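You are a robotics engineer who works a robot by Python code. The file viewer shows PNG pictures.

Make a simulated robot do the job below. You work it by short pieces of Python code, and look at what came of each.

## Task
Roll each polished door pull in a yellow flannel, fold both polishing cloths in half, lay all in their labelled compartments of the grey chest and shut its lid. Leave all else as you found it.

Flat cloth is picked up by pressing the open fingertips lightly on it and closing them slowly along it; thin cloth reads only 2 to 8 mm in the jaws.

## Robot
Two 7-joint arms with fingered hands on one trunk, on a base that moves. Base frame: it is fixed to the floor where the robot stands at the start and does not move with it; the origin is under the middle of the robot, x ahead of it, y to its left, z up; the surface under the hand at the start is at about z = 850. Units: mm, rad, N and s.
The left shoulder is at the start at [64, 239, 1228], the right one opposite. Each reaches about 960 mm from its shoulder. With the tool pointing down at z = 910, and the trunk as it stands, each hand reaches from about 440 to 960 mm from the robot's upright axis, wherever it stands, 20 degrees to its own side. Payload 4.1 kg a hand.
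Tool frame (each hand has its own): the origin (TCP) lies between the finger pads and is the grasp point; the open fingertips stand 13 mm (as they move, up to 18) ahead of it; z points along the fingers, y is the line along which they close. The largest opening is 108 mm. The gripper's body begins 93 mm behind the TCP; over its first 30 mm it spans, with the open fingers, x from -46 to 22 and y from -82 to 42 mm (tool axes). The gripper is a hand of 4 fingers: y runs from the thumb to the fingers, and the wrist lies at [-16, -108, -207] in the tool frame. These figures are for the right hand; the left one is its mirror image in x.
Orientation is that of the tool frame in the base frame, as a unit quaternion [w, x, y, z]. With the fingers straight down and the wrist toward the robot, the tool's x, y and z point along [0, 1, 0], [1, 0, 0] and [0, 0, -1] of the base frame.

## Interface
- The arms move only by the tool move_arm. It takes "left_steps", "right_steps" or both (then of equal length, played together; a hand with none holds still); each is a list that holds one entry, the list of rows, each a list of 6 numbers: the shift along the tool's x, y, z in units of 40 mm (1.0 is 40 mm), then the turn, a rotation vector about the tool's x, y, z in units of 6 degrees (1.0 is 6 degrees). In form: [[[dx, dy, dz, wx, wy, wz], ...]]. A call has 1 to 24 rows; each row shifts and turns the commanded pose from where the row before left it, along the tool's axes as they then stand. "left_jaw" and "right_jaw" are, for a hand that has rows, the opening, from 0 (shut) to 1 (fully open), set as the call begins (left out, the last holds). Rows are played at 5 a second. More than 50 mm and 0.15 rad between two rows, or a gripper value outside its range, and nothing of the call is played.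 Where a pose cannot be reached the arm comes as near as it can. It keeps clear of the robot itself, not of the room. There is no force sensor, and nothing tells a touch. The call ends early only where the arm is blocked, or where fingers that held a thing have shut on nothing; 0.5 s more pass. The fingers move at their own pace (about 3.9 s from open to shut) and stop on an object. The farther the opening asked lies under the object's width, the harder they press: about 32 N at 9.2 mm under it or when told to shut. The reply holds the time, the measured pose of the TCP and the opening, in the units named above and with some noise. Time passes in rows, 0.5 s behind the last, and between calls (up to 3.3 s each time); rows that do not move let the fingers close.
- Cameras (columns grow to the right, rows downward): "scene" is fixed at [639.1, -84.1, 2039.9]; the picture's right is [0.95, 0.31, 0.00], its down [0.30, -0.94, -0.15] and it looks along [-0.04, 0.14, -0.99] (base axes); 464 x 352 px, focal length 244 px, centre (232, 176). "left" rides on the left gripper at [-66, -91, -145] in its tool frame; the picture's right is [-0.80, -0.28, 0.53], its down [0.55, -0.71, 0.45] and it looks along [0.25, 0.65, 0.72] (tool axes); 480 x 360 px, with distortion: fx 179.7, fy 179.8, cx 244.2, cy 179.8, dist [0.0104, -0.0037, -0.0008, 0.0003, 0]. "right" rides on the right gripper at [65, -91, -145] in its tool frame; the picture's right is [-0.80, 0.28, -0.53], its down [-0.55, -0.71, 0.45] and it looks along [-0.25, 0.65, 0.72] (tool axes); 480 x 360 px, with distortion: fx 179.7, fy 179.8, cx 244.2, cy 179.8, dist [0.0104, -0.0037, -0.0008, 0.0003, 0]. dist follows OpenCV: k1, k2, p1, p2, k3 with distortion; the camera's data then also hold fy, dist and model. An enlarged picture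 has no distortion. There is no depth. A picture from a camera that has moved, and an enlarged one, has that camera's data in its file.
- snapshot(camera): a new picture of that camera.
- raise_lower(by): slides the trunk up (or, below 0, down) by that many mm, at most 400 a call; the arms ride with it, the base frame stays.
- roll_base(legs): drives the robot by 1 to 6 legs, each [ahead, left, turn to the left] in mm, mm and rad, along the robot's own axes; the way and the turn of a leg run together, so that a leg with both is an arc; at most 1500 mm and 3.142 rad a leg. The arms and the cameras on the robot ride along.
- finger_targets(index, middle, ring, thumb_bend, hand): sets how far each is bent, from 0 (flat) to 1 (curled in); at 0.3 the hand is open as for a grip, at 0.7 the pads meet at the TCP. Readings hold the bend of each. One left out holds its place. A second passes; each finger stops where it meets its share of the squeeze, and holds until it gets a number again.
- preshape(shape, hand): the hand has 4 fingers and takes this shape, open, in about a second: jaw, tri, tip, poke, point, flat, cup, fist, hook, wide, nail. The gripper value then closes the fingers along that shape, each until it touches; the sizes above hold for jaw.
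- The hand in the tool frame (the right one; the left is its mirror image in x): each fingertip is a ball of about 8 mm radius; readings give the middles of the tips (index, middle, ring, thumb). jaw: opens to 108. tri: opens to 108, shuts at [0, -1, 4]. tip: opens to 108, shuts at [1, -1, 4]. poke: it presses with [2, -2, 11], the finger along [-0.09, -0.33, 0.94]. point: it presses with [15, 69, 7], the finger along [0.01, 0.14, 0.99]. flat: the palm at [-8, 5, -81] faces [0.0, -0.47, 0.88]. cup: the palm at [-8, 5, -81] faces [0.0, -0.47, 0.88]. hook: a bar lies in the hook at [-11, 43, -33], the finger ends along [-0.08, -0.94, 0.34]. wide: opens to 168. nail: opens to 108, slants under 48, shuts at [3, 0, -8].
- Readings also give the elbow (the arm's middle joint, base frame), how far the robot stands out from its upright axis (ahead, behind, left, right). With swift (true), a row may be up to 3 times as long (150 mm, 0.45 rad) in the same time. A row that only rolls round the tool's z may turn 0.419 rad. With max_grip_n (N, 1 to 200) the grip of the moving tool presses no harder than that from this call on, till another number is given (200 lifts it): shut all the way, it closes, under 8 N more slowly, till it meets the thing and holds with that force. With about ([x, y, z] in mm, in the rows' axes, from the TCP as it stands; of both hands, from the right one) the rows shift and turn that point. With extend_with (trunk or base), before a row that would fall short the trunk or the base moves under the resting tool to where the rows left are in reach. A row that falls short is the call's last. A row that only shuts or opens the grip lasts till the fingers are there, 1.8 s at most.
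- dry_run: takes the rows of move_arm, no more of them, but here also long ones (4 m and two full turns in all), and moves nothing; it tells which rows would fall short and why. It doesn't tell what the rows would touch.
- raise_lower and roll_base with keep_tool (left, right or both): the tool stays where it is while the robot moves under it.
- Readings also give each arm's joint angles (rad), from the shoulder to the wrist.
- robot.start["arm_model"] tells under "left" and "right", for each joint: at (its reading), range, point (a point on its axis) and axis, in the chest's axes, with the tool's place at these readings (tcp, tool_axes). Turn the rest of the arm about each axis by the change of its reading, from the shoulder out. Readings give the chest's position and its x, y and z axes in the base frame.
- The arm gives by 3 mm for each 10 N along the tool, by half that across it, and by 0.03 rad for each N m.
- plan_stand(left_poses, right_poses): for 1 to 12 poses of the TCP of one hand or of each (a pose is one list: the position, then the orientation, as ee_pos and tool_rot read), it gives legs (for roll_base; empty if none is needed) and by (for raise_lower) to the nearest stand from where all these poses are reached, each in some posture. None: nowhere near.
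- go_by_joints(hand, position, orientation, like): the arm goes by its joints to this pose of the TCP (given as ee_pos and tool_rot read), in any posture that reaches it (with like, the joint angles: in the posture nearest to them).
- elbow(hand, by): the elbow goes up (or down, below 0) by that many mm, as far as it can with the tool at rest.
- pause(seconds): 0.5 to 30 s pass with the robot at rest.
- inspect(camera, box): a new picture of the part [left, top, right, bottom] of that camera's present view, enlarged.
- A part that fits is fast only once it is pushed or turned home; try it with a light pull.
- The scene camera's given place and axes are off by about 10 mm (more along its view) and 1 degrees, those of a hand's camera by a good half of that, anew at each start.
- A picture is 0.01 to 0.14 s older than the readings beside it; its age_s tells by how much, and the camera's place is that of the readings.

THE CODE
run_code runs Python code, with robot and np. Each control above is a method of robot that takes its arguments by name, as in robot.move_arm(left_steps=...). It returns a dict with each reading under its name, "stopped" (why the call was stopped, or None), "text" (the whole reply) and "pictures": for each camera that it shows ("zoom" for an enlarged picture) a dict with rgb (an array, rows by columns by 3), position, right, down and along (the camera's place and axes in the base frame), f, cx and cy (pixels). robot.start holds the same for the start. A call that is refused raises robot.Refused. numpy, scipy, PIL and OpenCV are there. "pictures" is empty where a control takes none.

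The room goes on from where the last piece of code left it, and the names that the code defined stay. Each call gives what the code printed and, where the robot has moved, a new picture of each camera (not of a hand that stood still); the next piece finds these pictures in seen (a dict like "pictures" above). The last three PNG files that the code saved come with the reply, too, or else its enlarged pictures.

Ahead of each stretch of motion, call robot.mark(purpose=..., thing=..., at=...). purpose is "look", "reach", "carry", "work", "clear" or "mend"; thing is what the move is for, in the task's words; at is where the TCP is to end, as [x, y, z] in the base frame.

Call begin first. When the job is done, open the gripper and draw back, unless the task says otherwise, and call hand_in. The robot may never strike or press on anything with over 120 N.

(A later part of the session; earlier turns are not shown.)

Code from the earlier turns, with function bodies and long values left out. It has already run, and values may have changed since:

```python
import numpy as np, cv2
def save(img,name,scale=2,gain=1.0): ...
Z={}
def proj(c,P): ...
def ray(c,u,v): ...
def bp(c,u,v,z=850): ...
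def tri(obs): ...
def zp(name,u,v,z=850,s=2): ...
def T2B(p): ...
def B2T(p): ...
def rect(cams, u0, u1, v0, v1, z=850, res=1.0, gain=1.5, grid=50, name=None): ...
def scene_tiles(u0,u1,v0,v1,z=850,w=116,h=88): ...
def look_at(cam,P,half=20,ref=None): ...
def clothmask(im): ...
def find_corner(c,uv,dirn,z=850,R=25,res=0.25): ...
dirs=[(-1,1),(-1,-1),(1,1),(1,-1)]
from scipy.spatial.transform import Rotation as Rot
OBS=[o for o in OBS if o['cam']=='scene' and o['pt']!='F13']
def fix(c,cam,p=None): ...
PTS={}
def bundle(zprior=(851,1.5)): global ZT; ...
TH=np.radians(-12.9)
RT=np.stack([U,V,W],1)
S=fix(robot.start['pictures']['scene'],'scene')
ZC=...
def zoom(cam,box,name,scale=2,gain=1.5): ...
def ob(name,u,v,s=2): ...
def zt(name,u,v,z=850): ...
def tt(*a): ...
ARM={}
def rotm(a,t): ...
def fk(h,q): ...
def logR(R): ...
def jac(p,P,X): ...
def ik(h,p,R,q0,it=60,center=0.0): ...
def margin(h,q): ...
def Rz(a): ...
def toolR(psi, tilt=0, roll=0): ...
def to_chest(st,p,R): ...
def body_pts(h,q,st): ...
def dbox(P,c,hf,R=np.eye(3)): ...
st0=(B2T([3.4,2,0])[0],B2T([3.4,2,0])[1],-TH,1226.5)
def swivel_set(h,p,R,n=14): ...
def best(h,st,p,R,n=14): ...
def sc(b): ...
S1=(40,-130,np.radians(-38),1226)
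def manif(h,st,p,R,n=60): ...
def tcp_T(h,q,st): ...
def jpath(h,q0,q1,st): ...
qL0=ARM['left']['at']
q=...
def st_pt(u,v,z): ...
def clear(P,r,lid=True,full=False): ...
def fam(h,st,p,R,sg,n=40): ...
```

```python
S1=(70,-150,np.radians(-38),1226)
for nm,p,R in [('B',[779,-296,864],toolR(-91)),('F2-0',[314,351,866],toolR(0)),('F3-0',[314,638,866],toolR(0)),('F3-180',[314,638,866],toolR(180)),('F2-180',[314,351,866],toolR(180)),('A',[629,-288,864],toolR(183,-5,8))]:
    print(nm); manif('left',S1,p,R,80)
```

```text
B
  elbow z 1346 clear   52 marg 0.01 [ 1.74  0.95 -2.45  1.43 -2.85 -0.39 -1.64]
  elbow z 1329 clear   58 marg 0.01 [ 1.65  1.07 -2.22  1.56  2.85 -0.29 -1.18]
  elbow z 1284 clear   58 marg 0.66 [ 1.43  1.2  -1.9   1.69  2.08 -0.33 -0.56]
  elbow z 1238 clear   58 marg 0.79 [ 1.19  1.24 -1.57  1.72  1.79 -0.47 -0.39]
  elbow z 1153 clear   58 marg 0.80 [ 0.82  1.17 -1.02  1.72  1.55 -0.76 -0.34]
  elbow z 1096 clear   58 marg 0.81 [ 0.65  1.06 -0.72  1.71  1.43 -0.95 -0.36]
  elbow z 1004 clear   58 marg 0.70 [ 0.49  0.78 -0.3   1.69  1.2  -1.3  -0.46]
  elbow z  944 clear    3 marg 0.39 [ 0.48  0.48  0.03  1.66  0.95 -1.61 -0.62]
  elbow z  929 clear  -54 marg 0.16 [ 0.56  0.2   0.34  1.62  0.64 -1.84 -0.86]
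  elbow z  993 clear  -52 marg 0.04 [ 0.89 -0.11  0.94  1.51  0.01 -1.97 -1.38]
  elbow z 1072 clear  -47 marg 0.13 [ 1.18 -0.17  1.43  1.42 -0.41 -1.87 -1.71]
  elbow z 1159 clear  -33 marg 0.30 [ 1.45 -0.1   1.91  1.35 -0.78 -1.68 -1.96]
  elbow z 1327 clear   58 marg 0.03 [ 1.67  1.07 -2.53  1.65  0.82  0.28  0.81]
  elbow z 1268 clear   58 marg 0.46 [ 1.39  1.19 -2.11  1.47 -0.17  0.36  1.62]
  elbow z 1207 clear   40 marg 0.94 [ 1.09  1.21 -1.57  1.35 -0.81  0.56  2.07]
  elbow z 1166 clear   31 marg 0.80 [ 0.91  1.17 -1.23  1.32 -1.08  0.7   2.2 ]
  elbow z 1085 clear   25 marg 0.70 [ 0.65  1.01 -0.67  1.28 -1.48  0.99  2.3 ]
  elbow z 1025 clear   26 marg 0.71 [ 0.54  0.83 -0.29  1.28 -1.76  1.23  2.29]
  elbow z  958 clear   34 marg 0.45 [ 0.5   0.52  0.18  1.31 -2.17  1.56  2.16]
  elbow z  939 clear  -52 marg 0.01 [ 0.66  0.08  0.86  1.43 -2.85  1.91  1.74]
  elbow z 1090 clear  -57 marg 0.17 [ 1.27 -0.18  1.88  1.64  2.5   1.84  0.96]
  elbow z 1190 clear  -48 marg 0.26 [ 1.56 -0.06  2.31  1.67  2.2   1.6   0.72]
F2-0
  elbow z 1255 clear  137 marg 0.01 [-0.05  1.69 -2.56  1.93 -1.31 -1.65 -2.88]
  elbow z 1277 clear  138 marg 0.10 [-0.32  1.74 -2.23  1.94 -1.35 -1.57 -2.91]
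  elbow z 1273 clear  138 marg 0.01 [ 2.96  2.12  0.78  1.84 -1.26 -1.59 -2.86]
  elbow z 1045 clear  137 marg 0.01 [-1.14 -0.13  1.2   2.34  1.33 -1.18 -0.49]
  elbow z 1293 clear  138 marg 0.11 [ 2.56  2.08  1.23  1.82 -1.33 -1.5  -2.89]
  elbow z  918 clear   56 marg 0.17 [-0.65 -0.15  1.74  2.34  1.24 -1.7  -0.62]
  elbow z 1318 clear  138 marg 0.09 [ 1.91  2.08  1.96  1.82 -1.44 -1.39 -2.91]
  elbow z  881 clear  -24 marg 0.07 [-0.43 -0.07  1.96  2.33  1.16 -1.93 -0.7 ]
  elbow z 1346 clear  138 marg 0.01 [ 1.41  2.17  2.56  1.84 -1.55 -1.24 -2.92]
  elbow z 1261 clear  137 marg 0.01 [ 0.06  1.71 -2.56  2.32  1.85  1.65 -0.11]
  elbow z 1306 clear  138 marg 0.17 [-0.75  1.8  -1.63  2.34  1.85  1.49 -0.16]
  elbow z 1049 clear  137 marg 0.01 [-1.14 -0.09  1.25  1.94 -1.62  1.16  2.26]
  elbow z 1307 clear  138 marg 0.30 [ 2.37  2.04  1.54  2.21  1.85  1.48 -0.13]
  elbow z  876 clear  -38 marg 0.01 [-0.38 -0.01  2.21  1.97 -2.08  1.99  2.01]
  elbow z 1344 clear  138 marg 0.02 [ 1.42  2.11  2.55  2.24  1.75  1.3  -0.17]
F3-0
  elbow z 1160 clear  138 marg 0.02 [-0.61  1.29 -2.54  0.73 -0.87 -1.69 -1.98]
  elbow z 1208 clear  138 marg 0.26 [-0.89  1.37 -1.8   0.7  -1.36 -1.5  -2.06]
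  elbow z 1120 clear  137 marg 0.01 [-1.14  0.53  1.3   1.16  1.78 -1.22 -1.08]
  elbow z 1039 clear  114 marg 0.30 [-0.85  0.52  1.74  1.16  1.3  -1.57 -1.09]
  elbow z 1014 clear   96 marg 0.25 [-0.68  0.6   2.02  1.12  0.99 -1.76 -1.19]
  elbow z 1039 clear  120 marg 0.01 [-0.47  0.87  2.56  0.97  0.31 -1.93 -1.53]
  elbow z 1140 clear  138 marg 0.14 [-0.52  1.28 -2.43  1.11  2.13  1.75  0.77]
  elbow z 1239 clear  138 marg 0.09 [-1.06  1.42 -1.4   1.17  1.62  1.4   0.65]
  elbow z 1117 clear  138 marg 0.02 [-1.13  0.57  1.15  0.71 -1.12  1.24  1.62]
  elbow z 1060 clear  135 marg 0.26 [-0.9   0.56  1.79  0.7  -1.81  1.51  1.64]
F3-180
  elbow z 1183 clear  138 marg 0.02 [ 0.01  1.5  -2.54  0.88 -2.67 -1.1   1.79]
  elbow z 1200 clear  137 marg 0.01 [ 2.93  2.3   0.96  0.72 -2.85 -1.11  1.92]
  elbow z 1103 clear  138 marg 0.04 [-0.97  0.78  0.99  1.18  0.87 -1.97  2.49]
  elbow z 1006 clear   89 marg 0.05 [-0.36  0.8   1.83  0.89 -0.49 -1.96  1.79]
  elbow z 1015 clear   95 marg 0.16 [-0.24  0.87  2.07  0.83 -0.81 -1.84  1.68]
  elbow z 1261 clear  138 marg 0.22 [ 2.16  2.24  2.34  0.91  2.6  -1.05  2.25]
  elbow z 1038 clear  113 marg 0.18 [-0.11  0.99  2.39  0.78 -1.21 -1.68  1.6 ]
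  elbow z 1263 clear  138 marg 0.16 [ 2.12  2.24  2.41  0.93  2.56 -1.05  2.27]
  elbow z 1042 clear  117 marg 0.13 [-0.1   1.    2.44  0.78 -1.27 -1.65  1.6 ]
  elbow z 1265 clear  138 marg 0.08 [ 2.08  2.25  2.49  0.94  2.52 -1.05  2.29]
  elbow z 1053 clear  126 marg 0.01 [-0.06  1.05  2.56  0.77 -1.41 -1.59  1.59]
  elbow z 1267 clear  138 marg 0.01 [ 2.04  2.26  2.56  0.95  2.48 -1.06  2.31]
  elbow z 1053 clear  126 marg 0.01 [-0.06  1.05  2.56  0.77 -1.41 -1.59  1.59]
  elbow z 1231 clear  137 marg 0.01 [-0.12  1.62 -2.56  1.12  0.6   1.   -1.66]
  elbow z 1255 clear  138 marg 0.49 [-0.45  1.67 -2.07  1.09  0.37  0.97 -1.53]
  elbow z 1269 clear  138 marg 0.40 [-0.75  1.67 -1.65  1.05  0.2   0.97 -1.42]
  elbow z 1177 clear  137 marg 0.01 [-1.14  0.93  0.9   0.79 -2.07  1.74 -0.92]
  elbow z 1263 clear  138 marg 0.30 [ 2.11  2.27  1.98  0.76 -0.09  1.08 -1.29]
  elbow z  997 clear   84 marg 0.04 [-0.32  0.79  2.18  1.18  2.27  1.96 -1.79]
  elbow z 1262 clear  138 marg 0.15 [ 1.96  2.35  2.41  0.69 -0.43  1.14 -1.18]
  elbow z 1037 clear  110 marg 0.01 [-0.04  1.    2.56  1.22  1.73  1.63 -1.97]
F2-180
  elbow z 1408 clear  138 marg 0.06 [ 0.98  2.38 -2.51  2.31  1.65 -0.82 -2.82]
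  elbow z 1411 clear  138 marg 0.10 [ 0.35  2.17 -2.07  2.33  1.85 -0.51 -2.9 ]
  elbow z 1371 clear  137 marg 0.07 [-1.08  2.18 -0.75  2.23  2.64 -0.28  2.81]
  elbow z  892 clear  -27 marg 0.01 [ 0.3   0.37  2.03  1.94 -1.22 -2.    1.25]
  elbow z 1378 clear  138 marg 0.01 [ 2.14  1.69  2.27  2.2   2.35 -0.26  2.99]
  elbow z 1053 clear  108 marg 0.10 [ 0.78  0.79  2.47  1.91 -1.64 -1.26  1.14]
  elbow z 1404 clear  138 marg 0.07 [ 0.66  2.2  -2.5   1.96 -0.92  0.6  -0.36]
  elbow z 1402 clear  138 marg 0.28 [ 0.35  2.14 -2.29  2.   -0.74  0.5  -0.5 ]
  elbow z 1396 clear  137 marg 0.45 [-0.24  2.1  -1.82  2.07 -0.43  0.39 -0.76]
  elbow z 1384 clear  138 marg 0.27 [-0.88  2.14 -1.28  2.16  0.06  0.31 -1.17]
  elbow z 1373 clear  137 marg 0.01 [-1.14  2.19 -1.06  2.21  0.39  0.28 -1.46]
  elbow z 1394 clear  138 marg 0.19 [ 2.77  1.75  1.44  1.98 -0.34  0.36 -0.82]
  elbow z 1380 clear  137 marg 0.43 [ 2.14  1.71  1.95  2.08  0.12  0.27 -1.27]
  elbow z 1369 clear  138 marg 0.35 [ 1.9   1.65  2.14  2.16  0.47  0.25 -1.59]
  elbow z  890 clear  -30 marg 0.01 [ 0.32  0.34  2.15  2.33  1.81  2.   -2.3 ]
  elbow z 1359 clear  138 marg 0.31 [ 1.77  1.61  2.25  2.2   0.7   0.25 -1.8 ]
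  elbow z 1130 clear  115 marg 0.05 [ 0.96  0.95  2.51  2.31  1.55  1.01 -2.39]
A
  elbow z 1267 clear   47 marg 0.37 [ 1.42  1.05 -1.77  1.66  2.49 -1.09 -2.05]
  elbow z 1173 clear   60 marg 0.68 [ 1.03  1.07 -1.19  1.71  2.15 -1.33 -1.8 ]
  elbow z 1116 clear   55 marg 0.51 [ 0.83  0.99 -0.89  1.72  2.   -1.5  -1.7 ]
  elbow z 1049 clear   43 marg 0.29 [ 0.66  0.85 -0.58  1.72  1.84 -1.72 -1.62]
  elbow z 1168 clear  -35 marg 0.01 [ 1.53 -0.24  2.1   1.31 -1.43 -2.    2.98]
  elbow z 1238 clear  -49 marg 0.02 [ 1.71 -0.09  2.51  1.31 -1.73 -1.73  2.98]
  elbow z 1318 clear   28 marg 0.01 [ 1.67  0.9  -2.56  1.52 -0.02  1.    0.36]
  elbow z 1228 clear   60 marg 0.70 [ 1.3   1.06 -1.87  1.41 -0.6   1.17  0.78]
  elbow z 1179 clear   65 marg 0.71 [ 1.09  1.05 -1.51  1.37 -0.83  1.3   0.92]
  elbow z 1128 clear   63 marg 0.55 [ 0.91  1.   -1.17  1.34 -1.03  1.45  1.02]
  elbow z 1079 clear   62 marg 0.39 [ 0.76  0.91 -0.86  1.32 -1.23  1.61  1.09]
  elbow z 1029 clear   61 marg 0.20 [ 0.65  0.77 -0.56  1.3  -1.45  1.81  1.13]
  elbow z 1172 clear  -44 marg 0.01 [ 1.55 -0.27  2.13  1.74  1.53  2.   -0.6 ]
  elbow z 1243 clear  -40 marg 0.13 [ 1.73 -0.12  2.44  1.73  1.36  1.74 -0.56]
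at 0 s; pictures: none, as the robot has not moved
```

```python
for st in [(-260,64,0,1226),(-230,64,0,1376)]:
  for nm,p,R in [('pinch',[222,64-95,856],toolR(0)),('end',[470,64,870],toolR(0)),('end tilt',[470,64,870],toolR(0,-55))]:
    print(st,nm); manif('right',st,p,R,50)
print(toolR(0,-55).round(2))
```

```text
(-260, 64, 0, 1226) pinch
  elbow z 1314 clear  116 marg 0.15 [ 1.73  0.63 -2.42  2.34  0.31 -1.19  2.61]
  elbow z 1195 clear  116 marg 0.16 [ 1.32  0.81 -1.96  2.36  0.33 -1.43  2.16]
  elbow z 1100 clear  116 marg 0.16 [ 0.99  0.82 -1.61  2.35  0.29 -1.58  1.86]
  elbow z  998 clear  116 marg 0.19 [ 0.66  0.7  -1.25  2.32  0.19 -1.71  1.52]
  elbow z  920 clear  116 marg 0.22 [ 0.43  0.51 -0.99  2.29  0.04 -1.78  1.19]
  elbow z  868 clear  116 marg 0.21 [ 0.25  0.27 -0.77  2.24 -0.13 -1.8   0.84]
  elbow z  848 clear  116 marg 0.27 [ 0.1  -0.04 -0.57  2.19 -0.33 -1.74  0.46]
  elbow z  876 clear  116 marg 0.01 [-0.   -0.39 -0.37  2.15 -0.53 -1.6   0.07]
  elbow z 1233 clear  116 marg 0.35 [ 1.42  0.77 -1.71  2.17 -2.5   1.35 -1.21]
  elbow z 1029 clear  116 marg 0.16 [ 0.74  0.72 -0.93  2.2  -2.7   1.67 -1.87]
  elbow z  870 clear  116 marg 0.02 [-0.02 -0.38 -0.    2.31  2.84  1.62  2.88]
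(-260, 64, 0, 1226) end
  elbow z 1201 clear  133 marg 0.80 [ 1.43  0.49 -1.76  1.5   0.77 -1.01  1.71]
  elbow z 1065 clear   71 marg 0.69 [ 1.05  0.38 -1.17  1.45  0.49 -1.32  1.29]
  elbow z  986 clear   34 marg 0.55 [ 0.84  0.15 -0.75  1.37  0.18 -1.44  0.93]
  elbow z  958 clear   65 marg 0.24 [ 0.73 -0.16 -0.31  1.28 -0.19 -1.42  0.56]
  elbow z  972 clear   80 marg 0.02 [ 0.75 -0.38  0.03  1.23 -0.46 -1.33  0.33]
  elbow z 1280 clear  142 marg 0.56 [ 1.68  0.39 -2.    1.14 -1.86  0.72 -1.72]
(-260, 64, 0, 1226) end tilt
  elbow z 1115 clear  -36 marg 0.46 [ 1.27  0.36 -2.11  1.4  -0.31 -1.53  2.45]
  elbow z  992 clear  -53 marg 0.74 [ 0.85  0.38 -1.46  1.31 -0.79 -1.26  2.03]
  elbow z  930 clear  -57 marg 0.67 [ 0.62  0.27 -1.08  1.27 -1.06 -1.03  1.84]
  elbow z  893 clear  -59 marg 0.53 [ 0.46  0.13 -0.78  1.25 -1.29 -0.81  1.73]
  elbow z  873 clear  -59 marg 0.22 [ 0.29 -0.18 -0.27  1.23 -1.79 -0.4   1.71]
  elbow z 1221 clear    3 marg 0.01 [ 1.67 -0.01 -2.44  1.38 -2.85  1.54 -0.42]
  elbow z  981 clear    3 marg 0.46 [ 0.78  0.38 -1.11  1.61  2.4   1.23 -1.57]
  elbow z  875 clear    3 marg 0.43 [ 0.36  0.03 -0.47  1.63  2.17  0.67 -2.09]
(-230, 64, 0, 1376) pinch
  elbow z 1240 clear  116 marg 0.45 [ 1.08  0.65 -2.12  2.06  0.07 -1.34  2.29]
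  elbow z 1175 clear  116 marg 0.47 [ 0.82  0.7  -1.81  2.05  0.   -1.39  1.98]
  elbow z 1104 clear  116 marg 0.49 [ 0.51  0.66 -1.46  2.03 -0.09 -1.41  1.64]
  elbow z 1042 clear  116 marg 0.52 [ 0.23  0.52 -1.13  2.   -0.19 -1.4   1.28]
  elbow z  993 clear  116 marg 0.54 [-0.08  0.14 -0.71  1.95 -0.36 -1.3   0.72]
  elbow z 1000 clear  116 marg 0.27 [-0.21 -0.13 -0.5   1.92 -0.44 -1.2   0.38]
  elbow z 1029 clear  116 marg 0.01 [-0.28 -0.39 -0.32  1.91 -0.5  -1.1   0.08]
  elbow z 1343 clear  116 marg 0.15 [ 1.48  0.35 -2.24  1.94 -2.71  1.19 -0.64]
  elbow z 1269 clear  116 marg 0.06 [ 1.18  0.6  -1.86  1.97 -2.8   1.31 -1.09]
(-230, 64, 0, 1376) end
  elbow z 1353 clear  127 marg 0.01 [ 1.58  0.15 -2.56  1.3   0.65 -0.53  2.49]
  elbow z 1194 clear  132 marg 0.75 [ 1.03  0.34 -1.57  1.26  0.43 -1.01  1.6 ]
  elbow z 1120 clear  109 marg 0.63 [ 0.79  0.23 -1.13  1.21  0.2  -1.11  1.25]
  elbow z 1074 clear  141 marg 0.10 [ 0.55 -0.3  -0.16  1.05 -0.43 -1.04  0.52]
  elbow z 1358 clear  142 marg 0.01 [ 1.63  0.04 -2.56  0.94 -1.75  0.39 -1.35]
  elbow z 1269 clear  142 marg 0.50 [ 1.26  0.32 -1.64  1.01 -2.36  0.84 -1.74]
  elbow z 1186 clear  142 marg 0.18 [ 0.98  0.31 -1.1   1.07 -2.68  1.02 -2.05]
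  elbow z 1065 clear  114 marg 0.01 [ 0.54 -0.2   0.05  1.21  2.85  1.09 -2.94]
(-230, 64, 0, 1376) end tilt
  elbow z 1103 clear  -37 marg 0.57 [ 0.79  0.19 -1.76  0.86 -0.82 -1.28  2.43]
  elbow z 1051 clear  -43 marg 0.53 [ 0.53  0.13 -1.12  0.8  -1.42 -0.99  2.3 ]
  elbow z 1033 clear  -43 marg 0.44 [ 0.41  0.04 -0.75  0.8  -1.8  -0.82  2.31]
  elbow z 1181 clear    3 marg 0.12 [ 1.08  0.12 -1.98  1.11  2.74  1.5  -0.8 ]
  elbow z 1058 clear    3 marg 0.58 [ 0.55  0.18 -1.07  1.24  1.98  1.05 -1.31]
  elbow z 1026 clear    3 marg 0.46 [ 0.37  0.06 -0.75  1.25  1.72  0.8  -1.4 ]
  elbow z 1021 clear    3 marg 0.14 [ 0.21 -0.26 -0.27  1.22  1.1   0.42 -1.28]
[[ 0.    0.57  0.82]
 [ 1.    0.    0.  ]
 [ 0.    0.82 -0.57]]
at 0 s; pictures: none, as the robot has not moved
```

```python
from scipy.spatial.transform import Slerp
LAST=dict(robot.start); CMD={}
def q2R(q): return Rot.from_quat([q[1],q[2],q[3],q[0]]).as_matrix()
def R2q(R): x,y,z,w=Rot.from_matrix(R).as_quat(); return [float(w),float(x),float(y),float(z)]
def upd(r):
    for k,v in r.items():
        if k not in('pictures','text'): LAST[k]=v
    LAST['text']=r['text']
    return r
def meas(h): return B2T(LAST[h+'_ee_pos']),RT.T@q2R(LAST[h+'_tool_rot'])
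def sync(*hs):
    for h in hs or ('left','right'): CMD[h]=meas(h)
def stand():
    c=B2T(LAST['chest position']); ax=np.array(LAST['chest axes'])
    return (c[0],c[1],np.arctan2(ax[0][1],ax[0][0])-TH,c[2])
def tips(h):
    p,R=meas(h); return (np.array(LAST[h+'_fingertips'])@R.T+p)
def status(*hs):
    st=stand(); print('t',LAST['t'],'stand',np.round([st[0],st[1],np.degrees(st[2]),st[3]],1),'stopped:',LAST.get('stopped'))
    for h in hs or ('left','right'):
        p,R=meas(h); q=np.array(LAST[h+'_joint angles'])
        print(h,p.round(1),'cmd-meas',(CMD[h][0]-p).round(1),np.degrees(logR(CMD[h][1]@R.T)).round(1),'open',LAST[h+'_opening'],LAST[h+'_bend'],'q',q.round(2),'elbow',B2T(LAST[h+'_elbow']).round(),'clear',round(clear(*body_pts(h,q,st))))
def path(h,wps,step=40,ang=0.13,n=None,blend=0,ease=True,start=None):
    # wps: list of (pos,R or None) in table axes -> list of poses, one per row
    p0,R0=start or CMD[h]; Ps=[np.array(p0,float)]; Rs=[R0]
    for p,R in wps: Ps.append(np.array(p,float)); Rs.append(Rs[-1] if R is None else R)
    L=[max(np.linalg.norm(Ps[i+1]-Ps[i])/step,np.linalg.norm(logR(Rs[i+1]@Rs[i].T))/ang,1e-6) for i in range(len(wps))]
    s=np.r_[0,np.cumsum(L)]; sl=Slerp(s,Rot.from_matrix(Rs)); Ps=np.array(Ps)
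    N=n or int(np.ceil(s[-1]+(1 if ease and s[-1]>2 else 0)))
    w=np.ones(N)
    if ease and N>2: w[0]=w[-1]=0.5
    t=np.clip(np.cumsum(w)/w.sum()*s[-1],0,s[-1]); out=[]
    for x in t:
        b=min(blend,x,s[-1]-x); xs=np.linspace(x-b,x+b,9)
        out.append((np.array([np.interp(xs,s,Ps[:,k]).mean() for k in range(3)]),sl(x).as_matrix()))
    return out
def rows_of(h,poses):
    p,R=CMD[h]; rows=[]
    for p2,R2 in poses:
        rows.append([float(x) for x in np.r_[R.T@(p2-p)/40,logR(R.T@R2)/np.radians(6)]]); p,R=p2,R2
    return rows
def sim(h,poses,center=0.02,st=None,q=None,verbose=False,lid=True):
    st=st or stand(); q=np.array(LAST[h+'_joint angles'] if q is None else q); out=[]
    for p,R in poses:
        q,e=ik(h,*to_chest(st,p,R),q,it=20,center=center); c=clear(*body_pts(h,q,st),lid=lid); out.append((e,c,margin(h,q).min()))
        if verbose: print(p.round(),q.round(2),'ez',round(fk(h,q)[2][3][2]+st[3]),'clr',round(c),round(e,3))
    o=np.array(out); print(h,'sim rows',len(poses),'err',o[:,0].max().round(3),'min clear',o[:,1].min().round(),'min margin',o[:,2].min().round(2),'q end',q.round(2)); return q
def dry(left=None,right=None):
    kw={h+'_steps':[rows_of(h,ps)] for h,ps in(('left',left),('right',right)) if ps}
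    print(robot.dry_run(**kw)['text'])
def play(left=None,right=None,left_jaw=None,right_jaw=None,**kw):
    P={h:list(ps) for h,ps in(('left',left),('right',right)) if ps}
    N=max(len(p) for p in P.values())
    for h in P: P[h]+=[P[h][-1]]*(N-len(P[h]))
    k=int(np.ceil(N/24)); edges=np.linspace(0,N,k+1).round().astype(int)
    for a,b in zip(edges[:-1],edges[1:]):
        args=dict(kw)
        for h in P:
            args[h+'_steps']=[rows_of(h,P[h][a:b])]
            j=left_jaw if h=='left' else right_jaw
            if j is not None and a==0: args[h+'_jaw']=float(j)
        r=upd(robot.move_arm(**args))
        for h in P: CMD[h]=P[h][b-1]
        if r['stopped']:
            print('STOPPED',r['stopped']); sync(*P); break
    return r
def hold(h,n=1): return [CMD[h]]*n
def mark(purpose,thing,at): robot.mark(purpose=purpose,thing=thing,at=[float(x) for x in T2B(at)])
def leg_to(u,v,hd,frm=None):
    if frm is None:
        x,y,a=LAST['robot x, y, heading']; c=B2T([x,y,0]); frm=(c[0],c[1],a-TH)
    d=Rz(frm[2]).T@[u-frm[0],v-frm[1],0]; t=np.radians(hd)-frm[2]
    if abs(t)>1e-4: d=Rz(-t/2)@d*(t/2)/np.sin(t/2)
    return [float(d[0]),float(d[1]),float(t)]
def drive(legs,**kw):
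    r=upd(robot.roll_base(legs=legs,**kw)); sync(); 
    if r['stopped']: print('STOPPED',r['stopped'])
    return r
sync()
tgt=B2T([420,-200,1035]); ps=path('right',[(tgt,toolR(12.9-12))])
sim('right',ps,verbose=True); dry(right=ps); print(T2B(tgt+toolR(0.9)@[9.3,61.1,4.3]))
```

```text
[ 549.   39. 1018.] [ 1.27  0.85 -1.03  2.09 -2.23  1.64 -1.73] ez 1214 clr 11 0.0
[ 528.    8. 1021.] [ 1.27  0.92 -1.03  2.19 -2.2   1.68 -1.65] ez 1223 clr 24 0.0
[ 507.  -23. 1025.] [ 1.26  1.   -1.03  2.3  -2.16  1.71 -1.57] ez 1233 clr 39 0.0
[ 486.  -54. 1029.] [ 1.26  1.07 -1.02  2.39 -2.13  1.73 -1.5 ] ez 1243 clr 52 0.0
[ 465.  -86. 1033.] [ 1.25  1.15 -1.01  2.49 -2.09  1.75 -1.43] ez 1255 clr 67 0.0
[ 454. -101. 1035.] [ 1.26  1.2  -1.01  2.5  -2.07  1.75 -1.4 ] ez 1263 clr 77 0.043
right sim rows 6 err 0.043 min clear 11.0 min margin 0.01 q end [ 1.26  1.2  -1.01  2.5  -2.07  1.75 -1.4 ]
right hand would fall short: row 6 (row 6: joint 4 at its end (1 is at the shoulder); short by 9.0 mm and 0.017 rad; another posture of the arm reaches the last pose; with extend_with the robot looks for a place from which the rows are in reach)
right fingertips at the last pose, as now bent (base frame): [[480.0, -205.0, 1031.0], [478.0, -224.0, 1031.0], [474.0, -241.0, 1035.0], [358.0, -195.0, 1033.0]]
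[ 481.69839713 -203.60663162 1030.7       ]
at 0 s; pictures: scene
```

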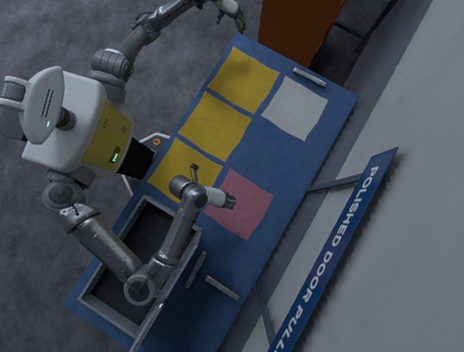

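```python
tgt=B2T([440,-170,990]); ps=path('right',[(tgt,toolR(12.9-8))])
sim('right',ps)
t=robot.dry_run(right_steps=[rows_of('right',ps)])['text']; print(t)
if t.startswith('every'):
    mark('clear','chest lid',tgt); r=play(right=ps); print(r['text']); status()
    zoom('scene',[70,190,210,352],'chest1',gain=2)
```

```text
right sim rows 5 err 0.0 min clear 11.0 min margin 0.05 q end [ 1.19  1.08 -1.09  2.47 -2.23  1.72 -1.45]
every row is in reach
right fingertips at the last pose, as now bent (base frame): [[501.0, -171.0, 987.0], [499.0, -190.0, 987.0], [497.0, -207.0, 991.0], [378.0, -170.0, 989.0]]
t: 1.4
left_ee_pos: [356.8, 702.7, 979.9]
left_tool_rot: [0.0, 0.708, 0.706, -0.003]
left_opening: 107.5
left_shape: jaw
left_bend: [0.3, 0.3, 0.3, 0.3]
left_fingertips: [[-9.4, 61.4, 4.3], [10.3, 60.8, 4.3], [28.1, 62.0, -0.3], [7.1, -60.7, 2.5]]
left_joint angles: [-0.279, 0.906, 0.862, 1.929, 1.213, -1.576, -0.223]
left_elbow: [1.0, 553.0, 1016.0]
right_ee_pos: [439.8, -170.7, 990.0]
right_tool_rot: [-0.002, 0.753, 0.658, 0.002]
right_opening: 107.9
right_shape: jaw
right_bend: [0.3, 0.3, 0.3, 0.3]
right_fingertips: [[9.3, 61.1, 4.3], [-10.3, 62.2, 4.5], [-27.6, 62.4, 0.1], [-7.1, -60.8, 2.2]]
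right_joint angles: [1.127, 1.073, -1.007, 2.478, -2.243, 1.745, -1.485]
right_elbow: [361.0, -505.0, 1207.0]
right joints allow a turn about the tool's z of: [4.887, -1.047]
trunk travel left (down, up): [-733.0, 207.0]
robot x, y, heading: [2.3, -0.3, 0.0]
stands out: [520.0, 290.0, 760.0, 580.0]
chest position: [2.4, 1.1, 1226.5]
chest axes: [[1.0, 0.0001, -0.0019], [-0.0001, 1.0, -0.0009], [0.0019, 0.0009, 1.0]]
t 1.4 stand [   2.1    1.6   12.9 1226.5] stopped: None
left [190.9 764.6 979.9] cmd-meas [ 0.4  0.4 -0.2] [ 0.2  0.  -0. ] open 107.5 [0.3, 0.3, 0.3, 0.3] q [-0.28  0.91  0.86  1.93  1.21 -1.58 -0.22] elbow [-122.  539. 1016.] clear 261
right [466.8 -68.2 990. ] cmd-meas [0.  0.7 0. ] [-0.3 -0.1 -0.3] open 107.9 [0.3, 0.3, 0.3, 0.3] q [ 1.13  1.07 -1.01  2.48 -2.24  1.74 -1.48] elbow [ 465. -412. 1207.] clear 62
at 1 s; pictures: scene, right, chest1.png
```

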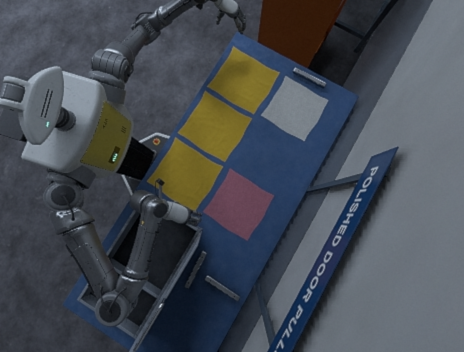

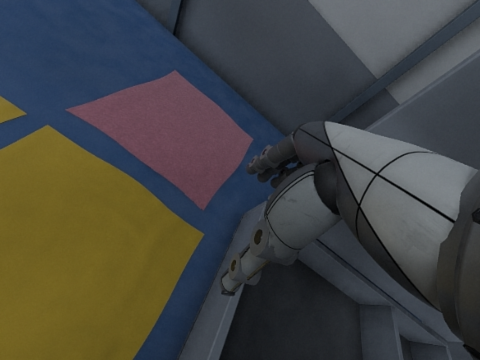

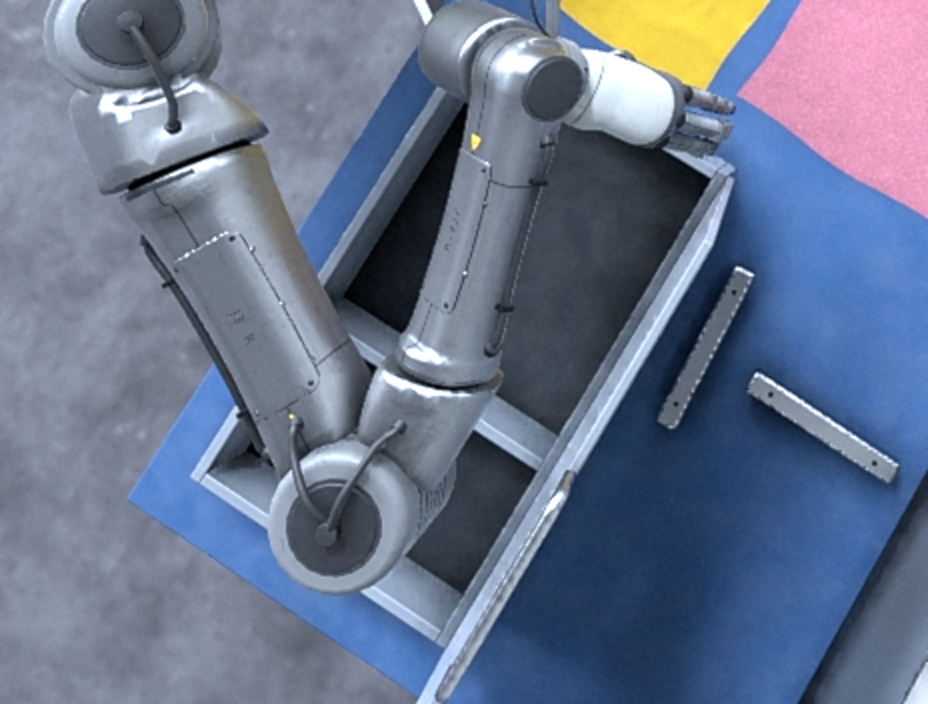

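```python
def add_obs(cam,names,st,show=True):
    ref=fix(robot.snapshot(camera=cam)['pictures'][cam],cam); ims=[]
    for nm in names:
        uv=B2T(PTS[nm])[:2]; z=look_at(cam,PTS[nm],ref=ref)
        if z is None: continue
        zf=fix(z,cam); p,raw=find_corner(zf,uv,dirs[int(nm[-1])],z=851,R=15)
        if p is None or np.linalg.norm(p-uv)>9: print('skip',nm,p); continue
        print(cam,nm,(p-uv).round(1))
        OBS.append(dict(cam=cam,pt=nm,c={a:b for a,b in z.items() if a!='rgb'},q=proj(zf,T2B([*p,851])),st=st))
add_obs('right',['F12','F13','F23','P0','P1','P2','P3'],1)
s=bundle(); S=fix(robot.start['pictures']['scene'],'scene')
def drive_sim(u,v,hd,frm=None,lid=True):
    st=frm or stand(); lg=leg_to(u,v,hd,st[:3]); out=[]
    for t in np.linspace(0,1,11):
        a=lg[2]*t; d=np.array([lg[0],lg[1],0])*t
        if abs(a)>1e-5: d=Rz(a/2)@d*np.sin(a/2)/(a/2)
        d=Rz(st[2])@d; s2=(st[0]+d[0],st[1]+d[1],st[2]+a,st[3])
        out.append([round(clear(*body_pts(h,np.array(LAST[h+'_joint angles']),s2),lid=lid)) for h in('left','right')]+[tcp_T(h,np.array(LAST[h+'_joint angles']),s2)[0][:2].round().tolist() for h in('left','right')])
    for o in out[::2]: print(o)
    return s2
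s2=drive_sim(70,-130,-30)
a=tcp_T('left',np.array(LAST['left_joint angles']),s2)
sim('left',path('left',[([775,-150,960],toolR(-85)),([779,-296,930],toolR(-91)),([779,-296,864],None)],start=a),st=s2,center=0,verbose=True)
```

```text
right F12 [0.1 1.5]
right F13 [0.1 1. ]
right F23 [-0.1  1.3]
right P0 [-0.1  1.5]
right P1 [-0.1  1.5]
right P2 [0.8 1.8]
right P3 [-0.8  2.3]
scene [0.1 6.9 5.2] [-1.1  -0.92  0.3 ]
right [-3.2 -3.3  1.8] [-0.32  0.   -0.05]
left [ 1.6 -1.9  5. ] [ 0.56  0.35 -0.16]
z 851.2453478400678 rms 0.328036424149085
[261, 62, [190.0, 762.0], [465.0, -70.0]]
[175, 96, [322.0, 704.0], [470.0, -160.0]]
[111, 138, [445.0, 627.0], [462.0, -249.0]]
[89, 163, [554.0, 532.0], [441.0, -337.0]]
[89, 190, [649.0, 422.0], [407.0, -420.0]]
[89, 190, [725.0, 300.0], [360.0, -497.0]]
[728. 280. 983.] [-0.26  0.91  0.83  1.95  1.22 -1.58 -0.22] ez 1015 clr 88 0.0
[732. 241. 981.] [-0.23  0.91  0.76  1.99  1.23 -1.58 -0.21] ez 1012 clr 85 0.0
[736. 202. 979.] [-0.18  0.91  0.69  2.02  1.24 -1.57 -0.21] ez 1010 clr 82 0.0
[740. 163. 977.] [-0.13  0.92  0.61  2.05  1.25 -1.57 -0.21] ez 1009 clr 81 0.0
[745. 124. 975.] [-0.07  0.92  0.52  2.06  1.26 -1.57 -0.21] ez 1008 clr 80 0.0
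[749.  85. 973.] [-0.    0.92  0.43  2.06  1.26 -1.56 -0.22] ez 1008 clr 80 0.0
[753.  46. 971.] [ 0.07  0.92  0.34  2.06  1.26 -1.56 -0.23] ez 1008 clr 80 0.0
[758.   7. 968.] [ 0.15  0.91  0.25  2.04  1.26 -1.56 -0.25] ez 1008 clr 80 0.0
[762. -32. 966.] [ 0.24  0.9   0.16  2.01  1.26 -1.55 -0.27] ez 1009 clr 81 0.0
[766. -71. 964.] [ 0.33  0.87  0.07  1.97  1.27 -1.56 -0.3 ] ez 1010 clr 82 0.0
[ 771. -110.  962.] [ 0.42  0.84 -0.01  1.91  1.27 -1.56 -0.34] ez 1012 clr 85 0.0
[ 775. -149.  960.] [ 0.5   0.8  -0.09  1.85  1.27 -1.56 -0.39] ez 1016 clr 88 0.0
[ 776. -187.  952.] [ 0.56  0.75 -0.16  1.8   1.23 -1.54 -0.4 ] ez 1014 clr 79 0.0
[ 777. -226.  944.] [ 0.62  0.69 -0.22  1.74  1.19 -1.52 -0.41] ez 1013 clr 67 0.0
[ 778. -264.  936.] [ 0.68  0.63 -0.28  1.67  1.16 -1.5  -0.42] ez 1015 clr 56 0.0
[ 779. -296.  923.] [ 0.72  0.58 -0.32  1.59  1.14 -1.47 -0.45] ez 1015 clr 47 0.0
[ 779. -296.  884.] [ 0.68  0.56 -0.34  1.55  1.11 -1.41 -0.5 ] ez 1000 clr 44 0.0
[ 779. -296.  864.] [ 0.67  0.55 -0.36  1.52  1.1  -1.38 -0.53] ez 994 clr 43 0.0
left sim rows 18 err 0.0 min clear 43.0 min margin 0.43 q end [ 0.67  0.55 -0.36  1.52  1.1  -1.38 -0.53]
at 1 s; pictures: 104_zoom.png, 105_zoom.png, 106_zoom.png
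```

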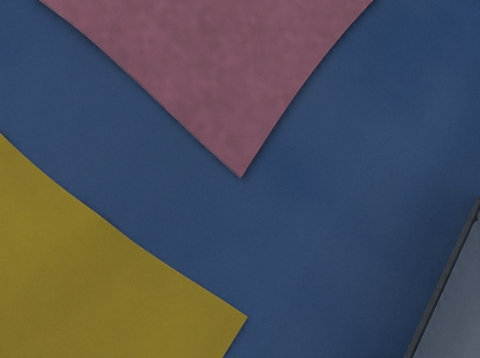

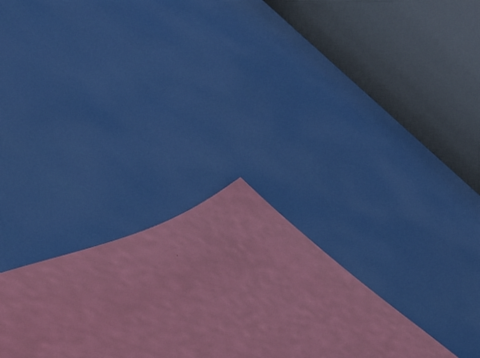

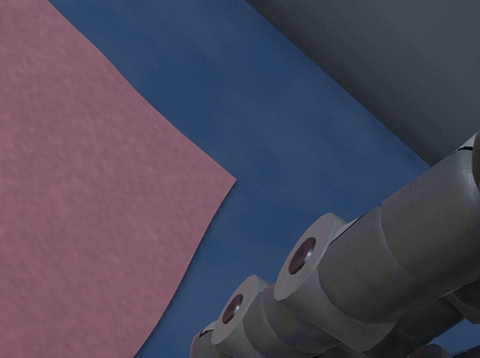

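```python
s2=drive_sim(70,-130,-36)
a=tcp_T('left',np.array(LAST['left_joint angles']),s2)
mark('reach','polished door pull',a[0])
r=drive([leg_to(70,-130,-36)]); status()
save(r['pictures']['right']['rgb'],'rfull.png',2,2) if 'right' in r['pictures'] else None
zoom('scene',[70,190,210,352],'chest1',gain=2);
```

```text
[261, 62, [190.0, 762.0], [465.0, -70.0]]
[166, 103, [338.0, 699.0], [468.0, -168.0]]
[101, 149, [474.0, 611.0], [455.0, -266.0]]
[89, 178, [593.0, 501.0], [425.0, -360.0]]
[89, 190, [692.0, 372.0], [380.0, -447.0]]
[89, 190, [767.0, 229.0], [321.0, -526.0]]
t 4.3 stand [  70.9 -132.   -35.3 1226.5] stopped: None
left [765.4 235.4 979.6] cmd-meas [0. 0. 0.] [0. 0. 0.] open 107.5 [0.3, 0.3, 0.3, 0.3] q [-0.28  0.91  0.86  1.93  1.21 -1.58 -0.22] elbow [ 387.  320. 1016.] clear 89
right [ 328.5 -525.   990. ] cmd-meas [0. 0. 0.] [0. 0. 0.] open 107.9 [0.3, 0.3, 0.3, 0.3] q [ 1.13  1.07 -1.01  2.47 -2.24  1.75 -1.49] elbow [  71. -752. 1207.] clear 191
at 4 s; pictures: scene, right, left, chest1.png
```

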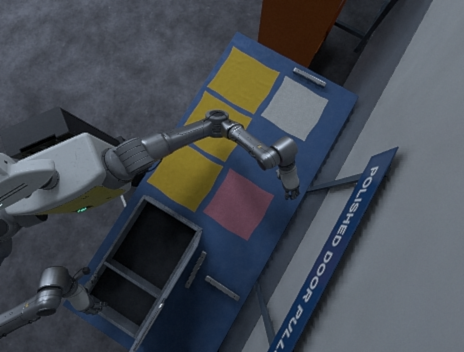

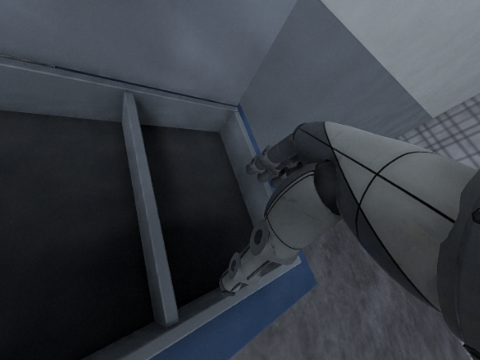

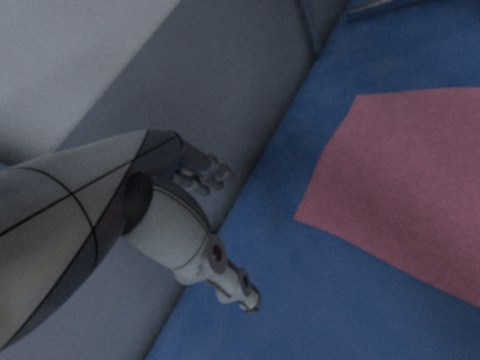

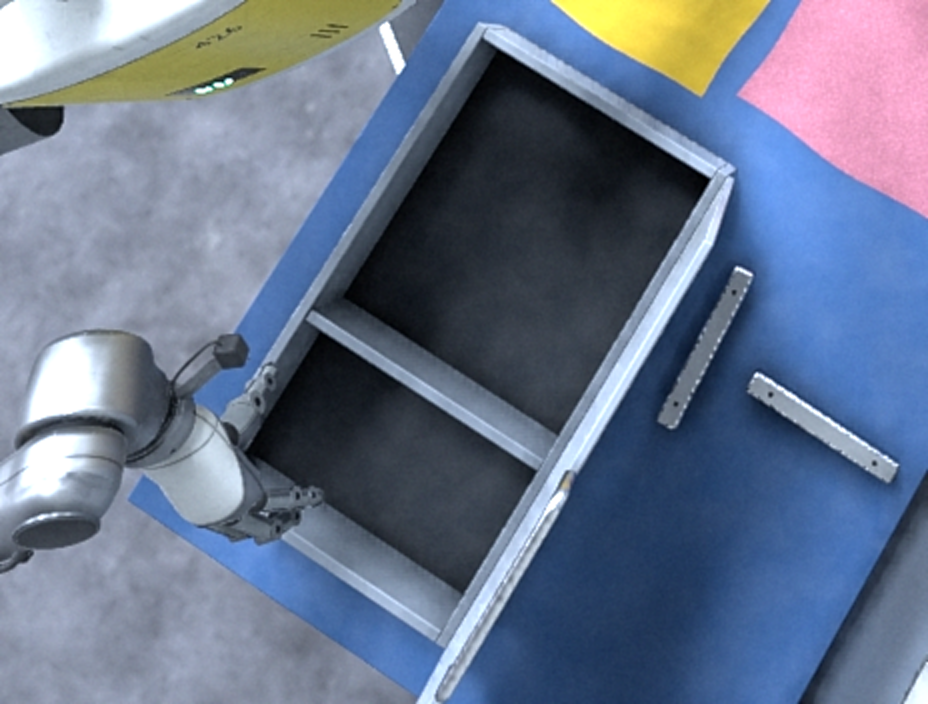

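```python
add_obs('left',['P0','P1','P2','P3'],2)
print(tt(('chest1',310,318),('chest1',310,318)) if 0 else '')
zoom('right',[100,60,280,200],'r2',gain=2.5)
zoom('right',[120,220,320,360],'r3',gain=2.5)
zoom('left',[320,0,480,100],'l2',gain=2.5);
```

```text
left P2 [ 0.9 -2.8]
left P3 [ 0.7 -3.7]
at 4 s; pictures: r2.png, r3.png, l2.png
```

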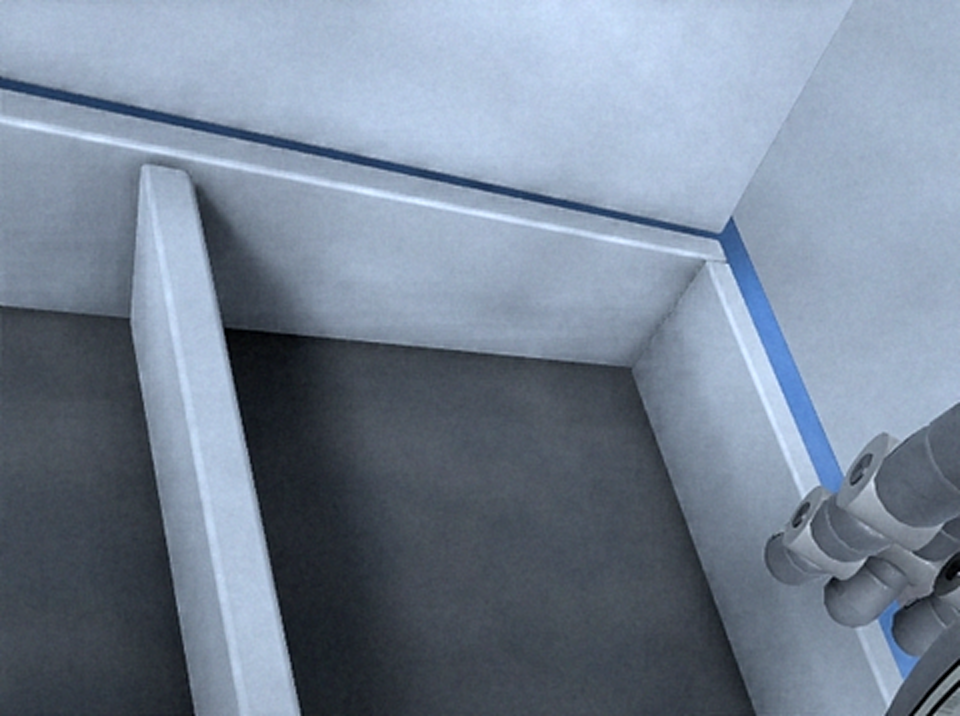

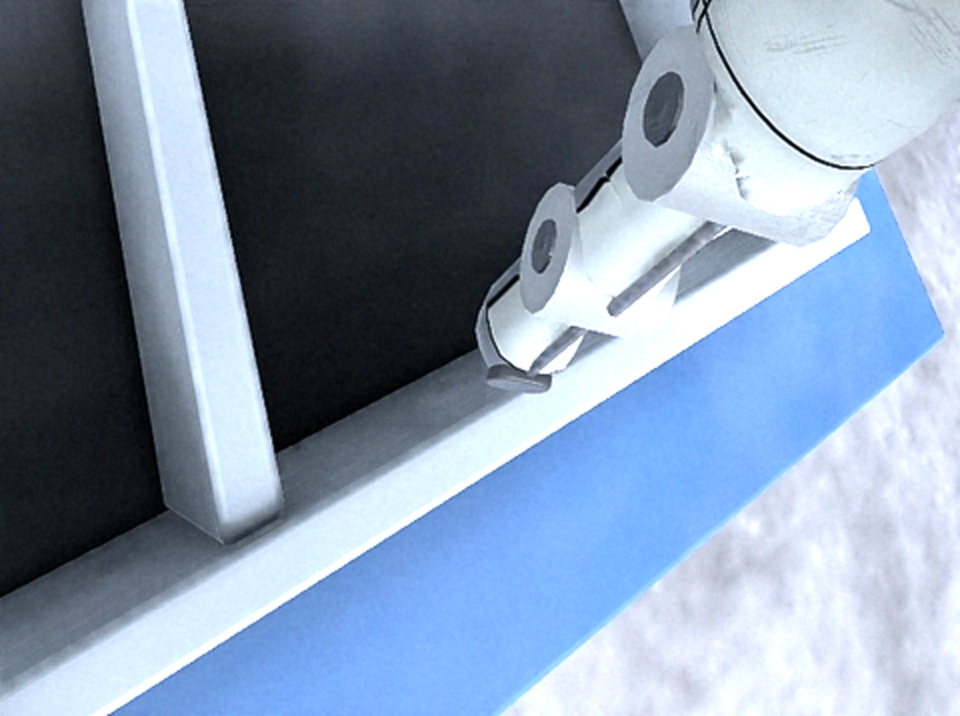

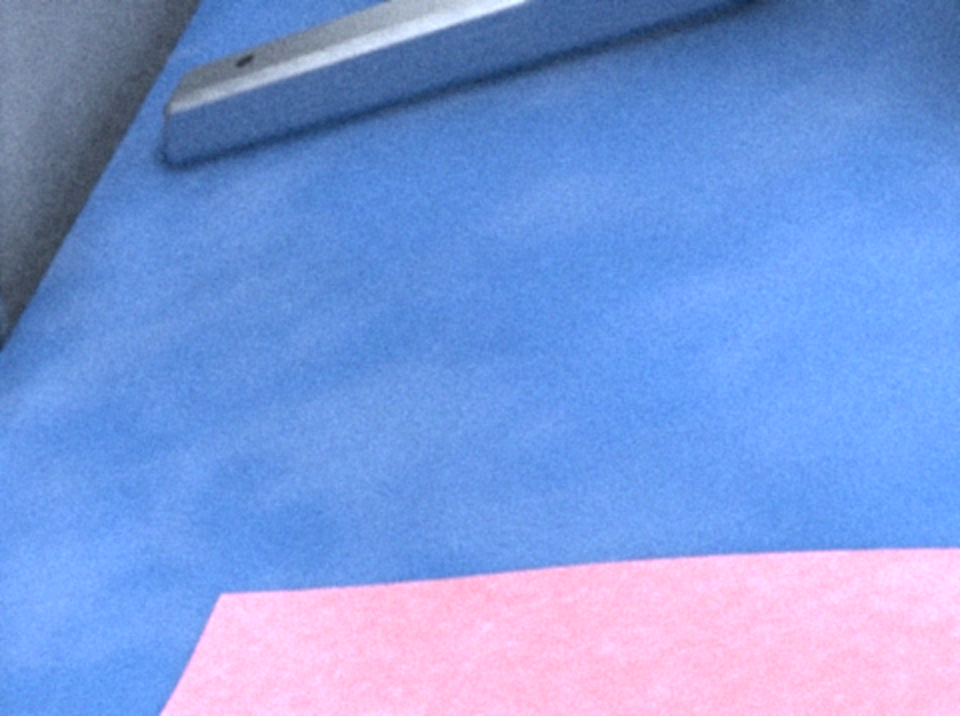

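```python
s=bundle(); S=fix(robot.start['pictures']['scene'],'scene')
print('floor back right',tt(('chest1',461,592),('r2',632,367)))
print('rim back right',tt(('chest1',440,642),('r2',727,261)))
print('div front top right',tt(('chest1',307,321),('r3',282,505)))
print('div front top left',tt(('chest1',313,311),('r3',222,535)))
print('div front floor left',tt(('chest1',343,298),('r3',163,505)))
print('div back floor left',tt(('chest1',556,435),('r2',132,318)))
print('table corner',tt(('chest1',128,498),('r3',944,333)))
print('floor FL',zt('chest1',497,51,858),'rim FL',zt('chest1',484,27,923),'rim BL inner',zt('chest1',708,176,923))
print('B far',tt(('pullsR',659,569),('l2',245,61)), zt('pullsR',419,410,873),zt('pullsR',659,569,873))
print('A',zt('pullsR',335,174,873),zt('pullsR',200,432,873))
for n in PTS: print(n,B2T(PTS[n]).round(1),end='; ')
```

```text
scene [-1.3  8.7  2.3] [-1.12 -0.95  0.44]
right [-1.7 -0.8  0.9] [-0.38  0.09  0.06]
left [ 2.1 -1.6  4.5] [ 0.68  0.42 -0.07]
z 851.2482302041118 rms 0.32734068801165705
floor back right (array([ 535.3, -626.7,  869.3]), array([0.3, 0.3]))
rim back right (array([ 547.2, -646.2,  922.8]), array([1.1, 1.1]))
div front top right (array([ 262. , -461.2,  921.2]), array([0.5, 0.5]))
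div front top left (array([ 262.2, -450. ,  921.2]), array([0.9, 0.9]))
div front floor left (array([ 261.8, -449.1,  861. ]), array([0.6, 0.6]))
div back floor left (array([ 537.3, -448.8,  867. ]), array([1.9, 1.9]))
table corner (array([ 176.8, -741.6,  852.8]), array([1.8, 1.8]))
floor FL [ 260.1 -141.1  858. ] rim FL [ 255.6 -116.2  923. ] rim BL inner [ 540.7 -127.4  923. ]
B far (array([ 839.4, -297.8,  872.5]), array([0.1, 0.1])) [ 710.9 -294.3  873. ] [ 839.3 -297.6  873. ]
A [ 624.  -225.1  873. ] [ 630.  -353.4  873. ]
F10 [204.  200.8 851.2]; F11 [200.1 -61.2 851.2]; F12 [487.9 191.9 851.2]; F13 [483.4 -69.4 851.2]; F20 [205.6 486.3 851.2]; F21 [200.8 224.5 851.2]; F22 [489.1 477.5 851.2]; F23 [484.6 215.5 851.2]; F30 [206.5 772.3 851.2]; F31 [202.5 510.8 851.2]; F32 [490.5 763.8 851.2]; F33 [485.6 501.8 851.2]; P0 [521.3 202.3 851.2]; P1 [516.  -47.3 851.2]; P2 [774.3 194.3 851.2]; P3 [768.5 -55.5 851.2]; Wt0 [523.7 764.2 851.2]; Wt1 [518.2 514.7 851.2]; Wt2 [775.9 756.2 851.2]; Wt3 [771.3 506.5 851.2];
at 4 s; pictures: none, as the robot has not moved
```

```python
RB=toolR(-91.5)
ps=path('left',[([768,-200,955],toolR(-88)),([771,-296,925],RB)],blend=1.0)
sim('left',ps+path('left',[([771,-296,871],None)],start=ps[-1]),center=0)
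mark('reach','polished door pull',[771,-296,871])
r=play(left=ps,left_jaw=0.48); status('left'); print(LAST['left_fingertips'])
save(r['pictures']['left']['rgb'],'lfull.png',2,2)
```

```text
left sim rows 17 err 0.0 min clear 45.0 min margin 0.43 q end [ 0.55  0.63 -0.26  1.65  1.11 -1.41 -0.48]
t 8.3 stand [  71.5 -134.   -35.3 1227. ] stopped: None
left [ 770.2 -295.6  926.8] cmd-meas [ 0.8 -0.4 -1.8] [ 0.1  0.1 -0.1] open 52.3 [0.51, 0.51, 0.51, 0.51] q [ 0.6   0.67 -0.22  1.74  1.14 -1.5  -0.39] elbow [ 578.   55. 1003.] clear 47
[[-9.6, 34.2, 3.6], [10.6, 34.0, 4.0], [26.9, 33.9, 0.8], [2.8, -33.6, 2.3]]
Traceback (most recent call last):
  File "code27", line 7, in <module>
    save(r['pictures']['left']['rgb'],'lfull.png',2,2)
         ~~~~~~~~~~~~~^^^^^^^^
KeyError: 'left'
at 8 s; pictures: scene, left
```

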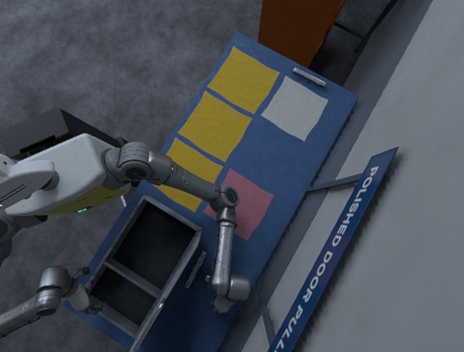

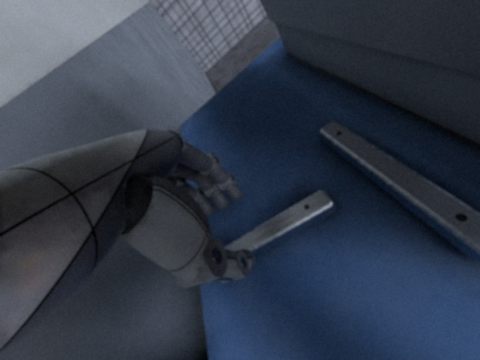

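```python
def snap(cam,name=None,gain=2,scale=2):
    c=robot.snapshot(camera=cam)['pictures'][cam]; name=name or cam; Z[name]=c; ZC[name]=cam; save(c['rgb'],name+'.png',scale,gain); return c
c=fix(seen['left'],'left')
print(B2T(bp(c,306,207,873)).round(1),B2T(bp(c,338,133,873)).round(1),B2T(bp(c,461,217,873)).round(1))
d=B2T(bp(c,306,207,873))-[710.9,-294.3,873]
if abs(d[1])<5:
    r=play(left=path('left',[([771,-296,866],None)],step=25))
    r=play(left=hold('left'),left_jaw=0.0,max_grip_n=20); status('left'); print(LAST['left_fingertips'])
```

```text
[ 712.1 -297.   873. ] [ 630.2 -357.4  873. ] [ 623. -227.  873.]
t 12.5 stand [  67.5 -131.8  -35.3 1227.1] stopped: None
left [ 771.  -294.1  881.1] cmd-meas [ -0.   -1.9 -15.1] [-0.6  0.7 -0.5] open 7.8 [0.73, 0.73, 0.72, 0.55] q [ 0.56  0.64 -0.26  1.68  1.09 -1.43 -0.45] elbow [567.  55. 988.] clear 42
[[-7.6, -4.1, 0.4], [9.5, -1.1, 1.8], [26.4, -0.6, 0.6], [2.0, -25.7, 1.5]]
at 12 s; pictures: scene, left
```

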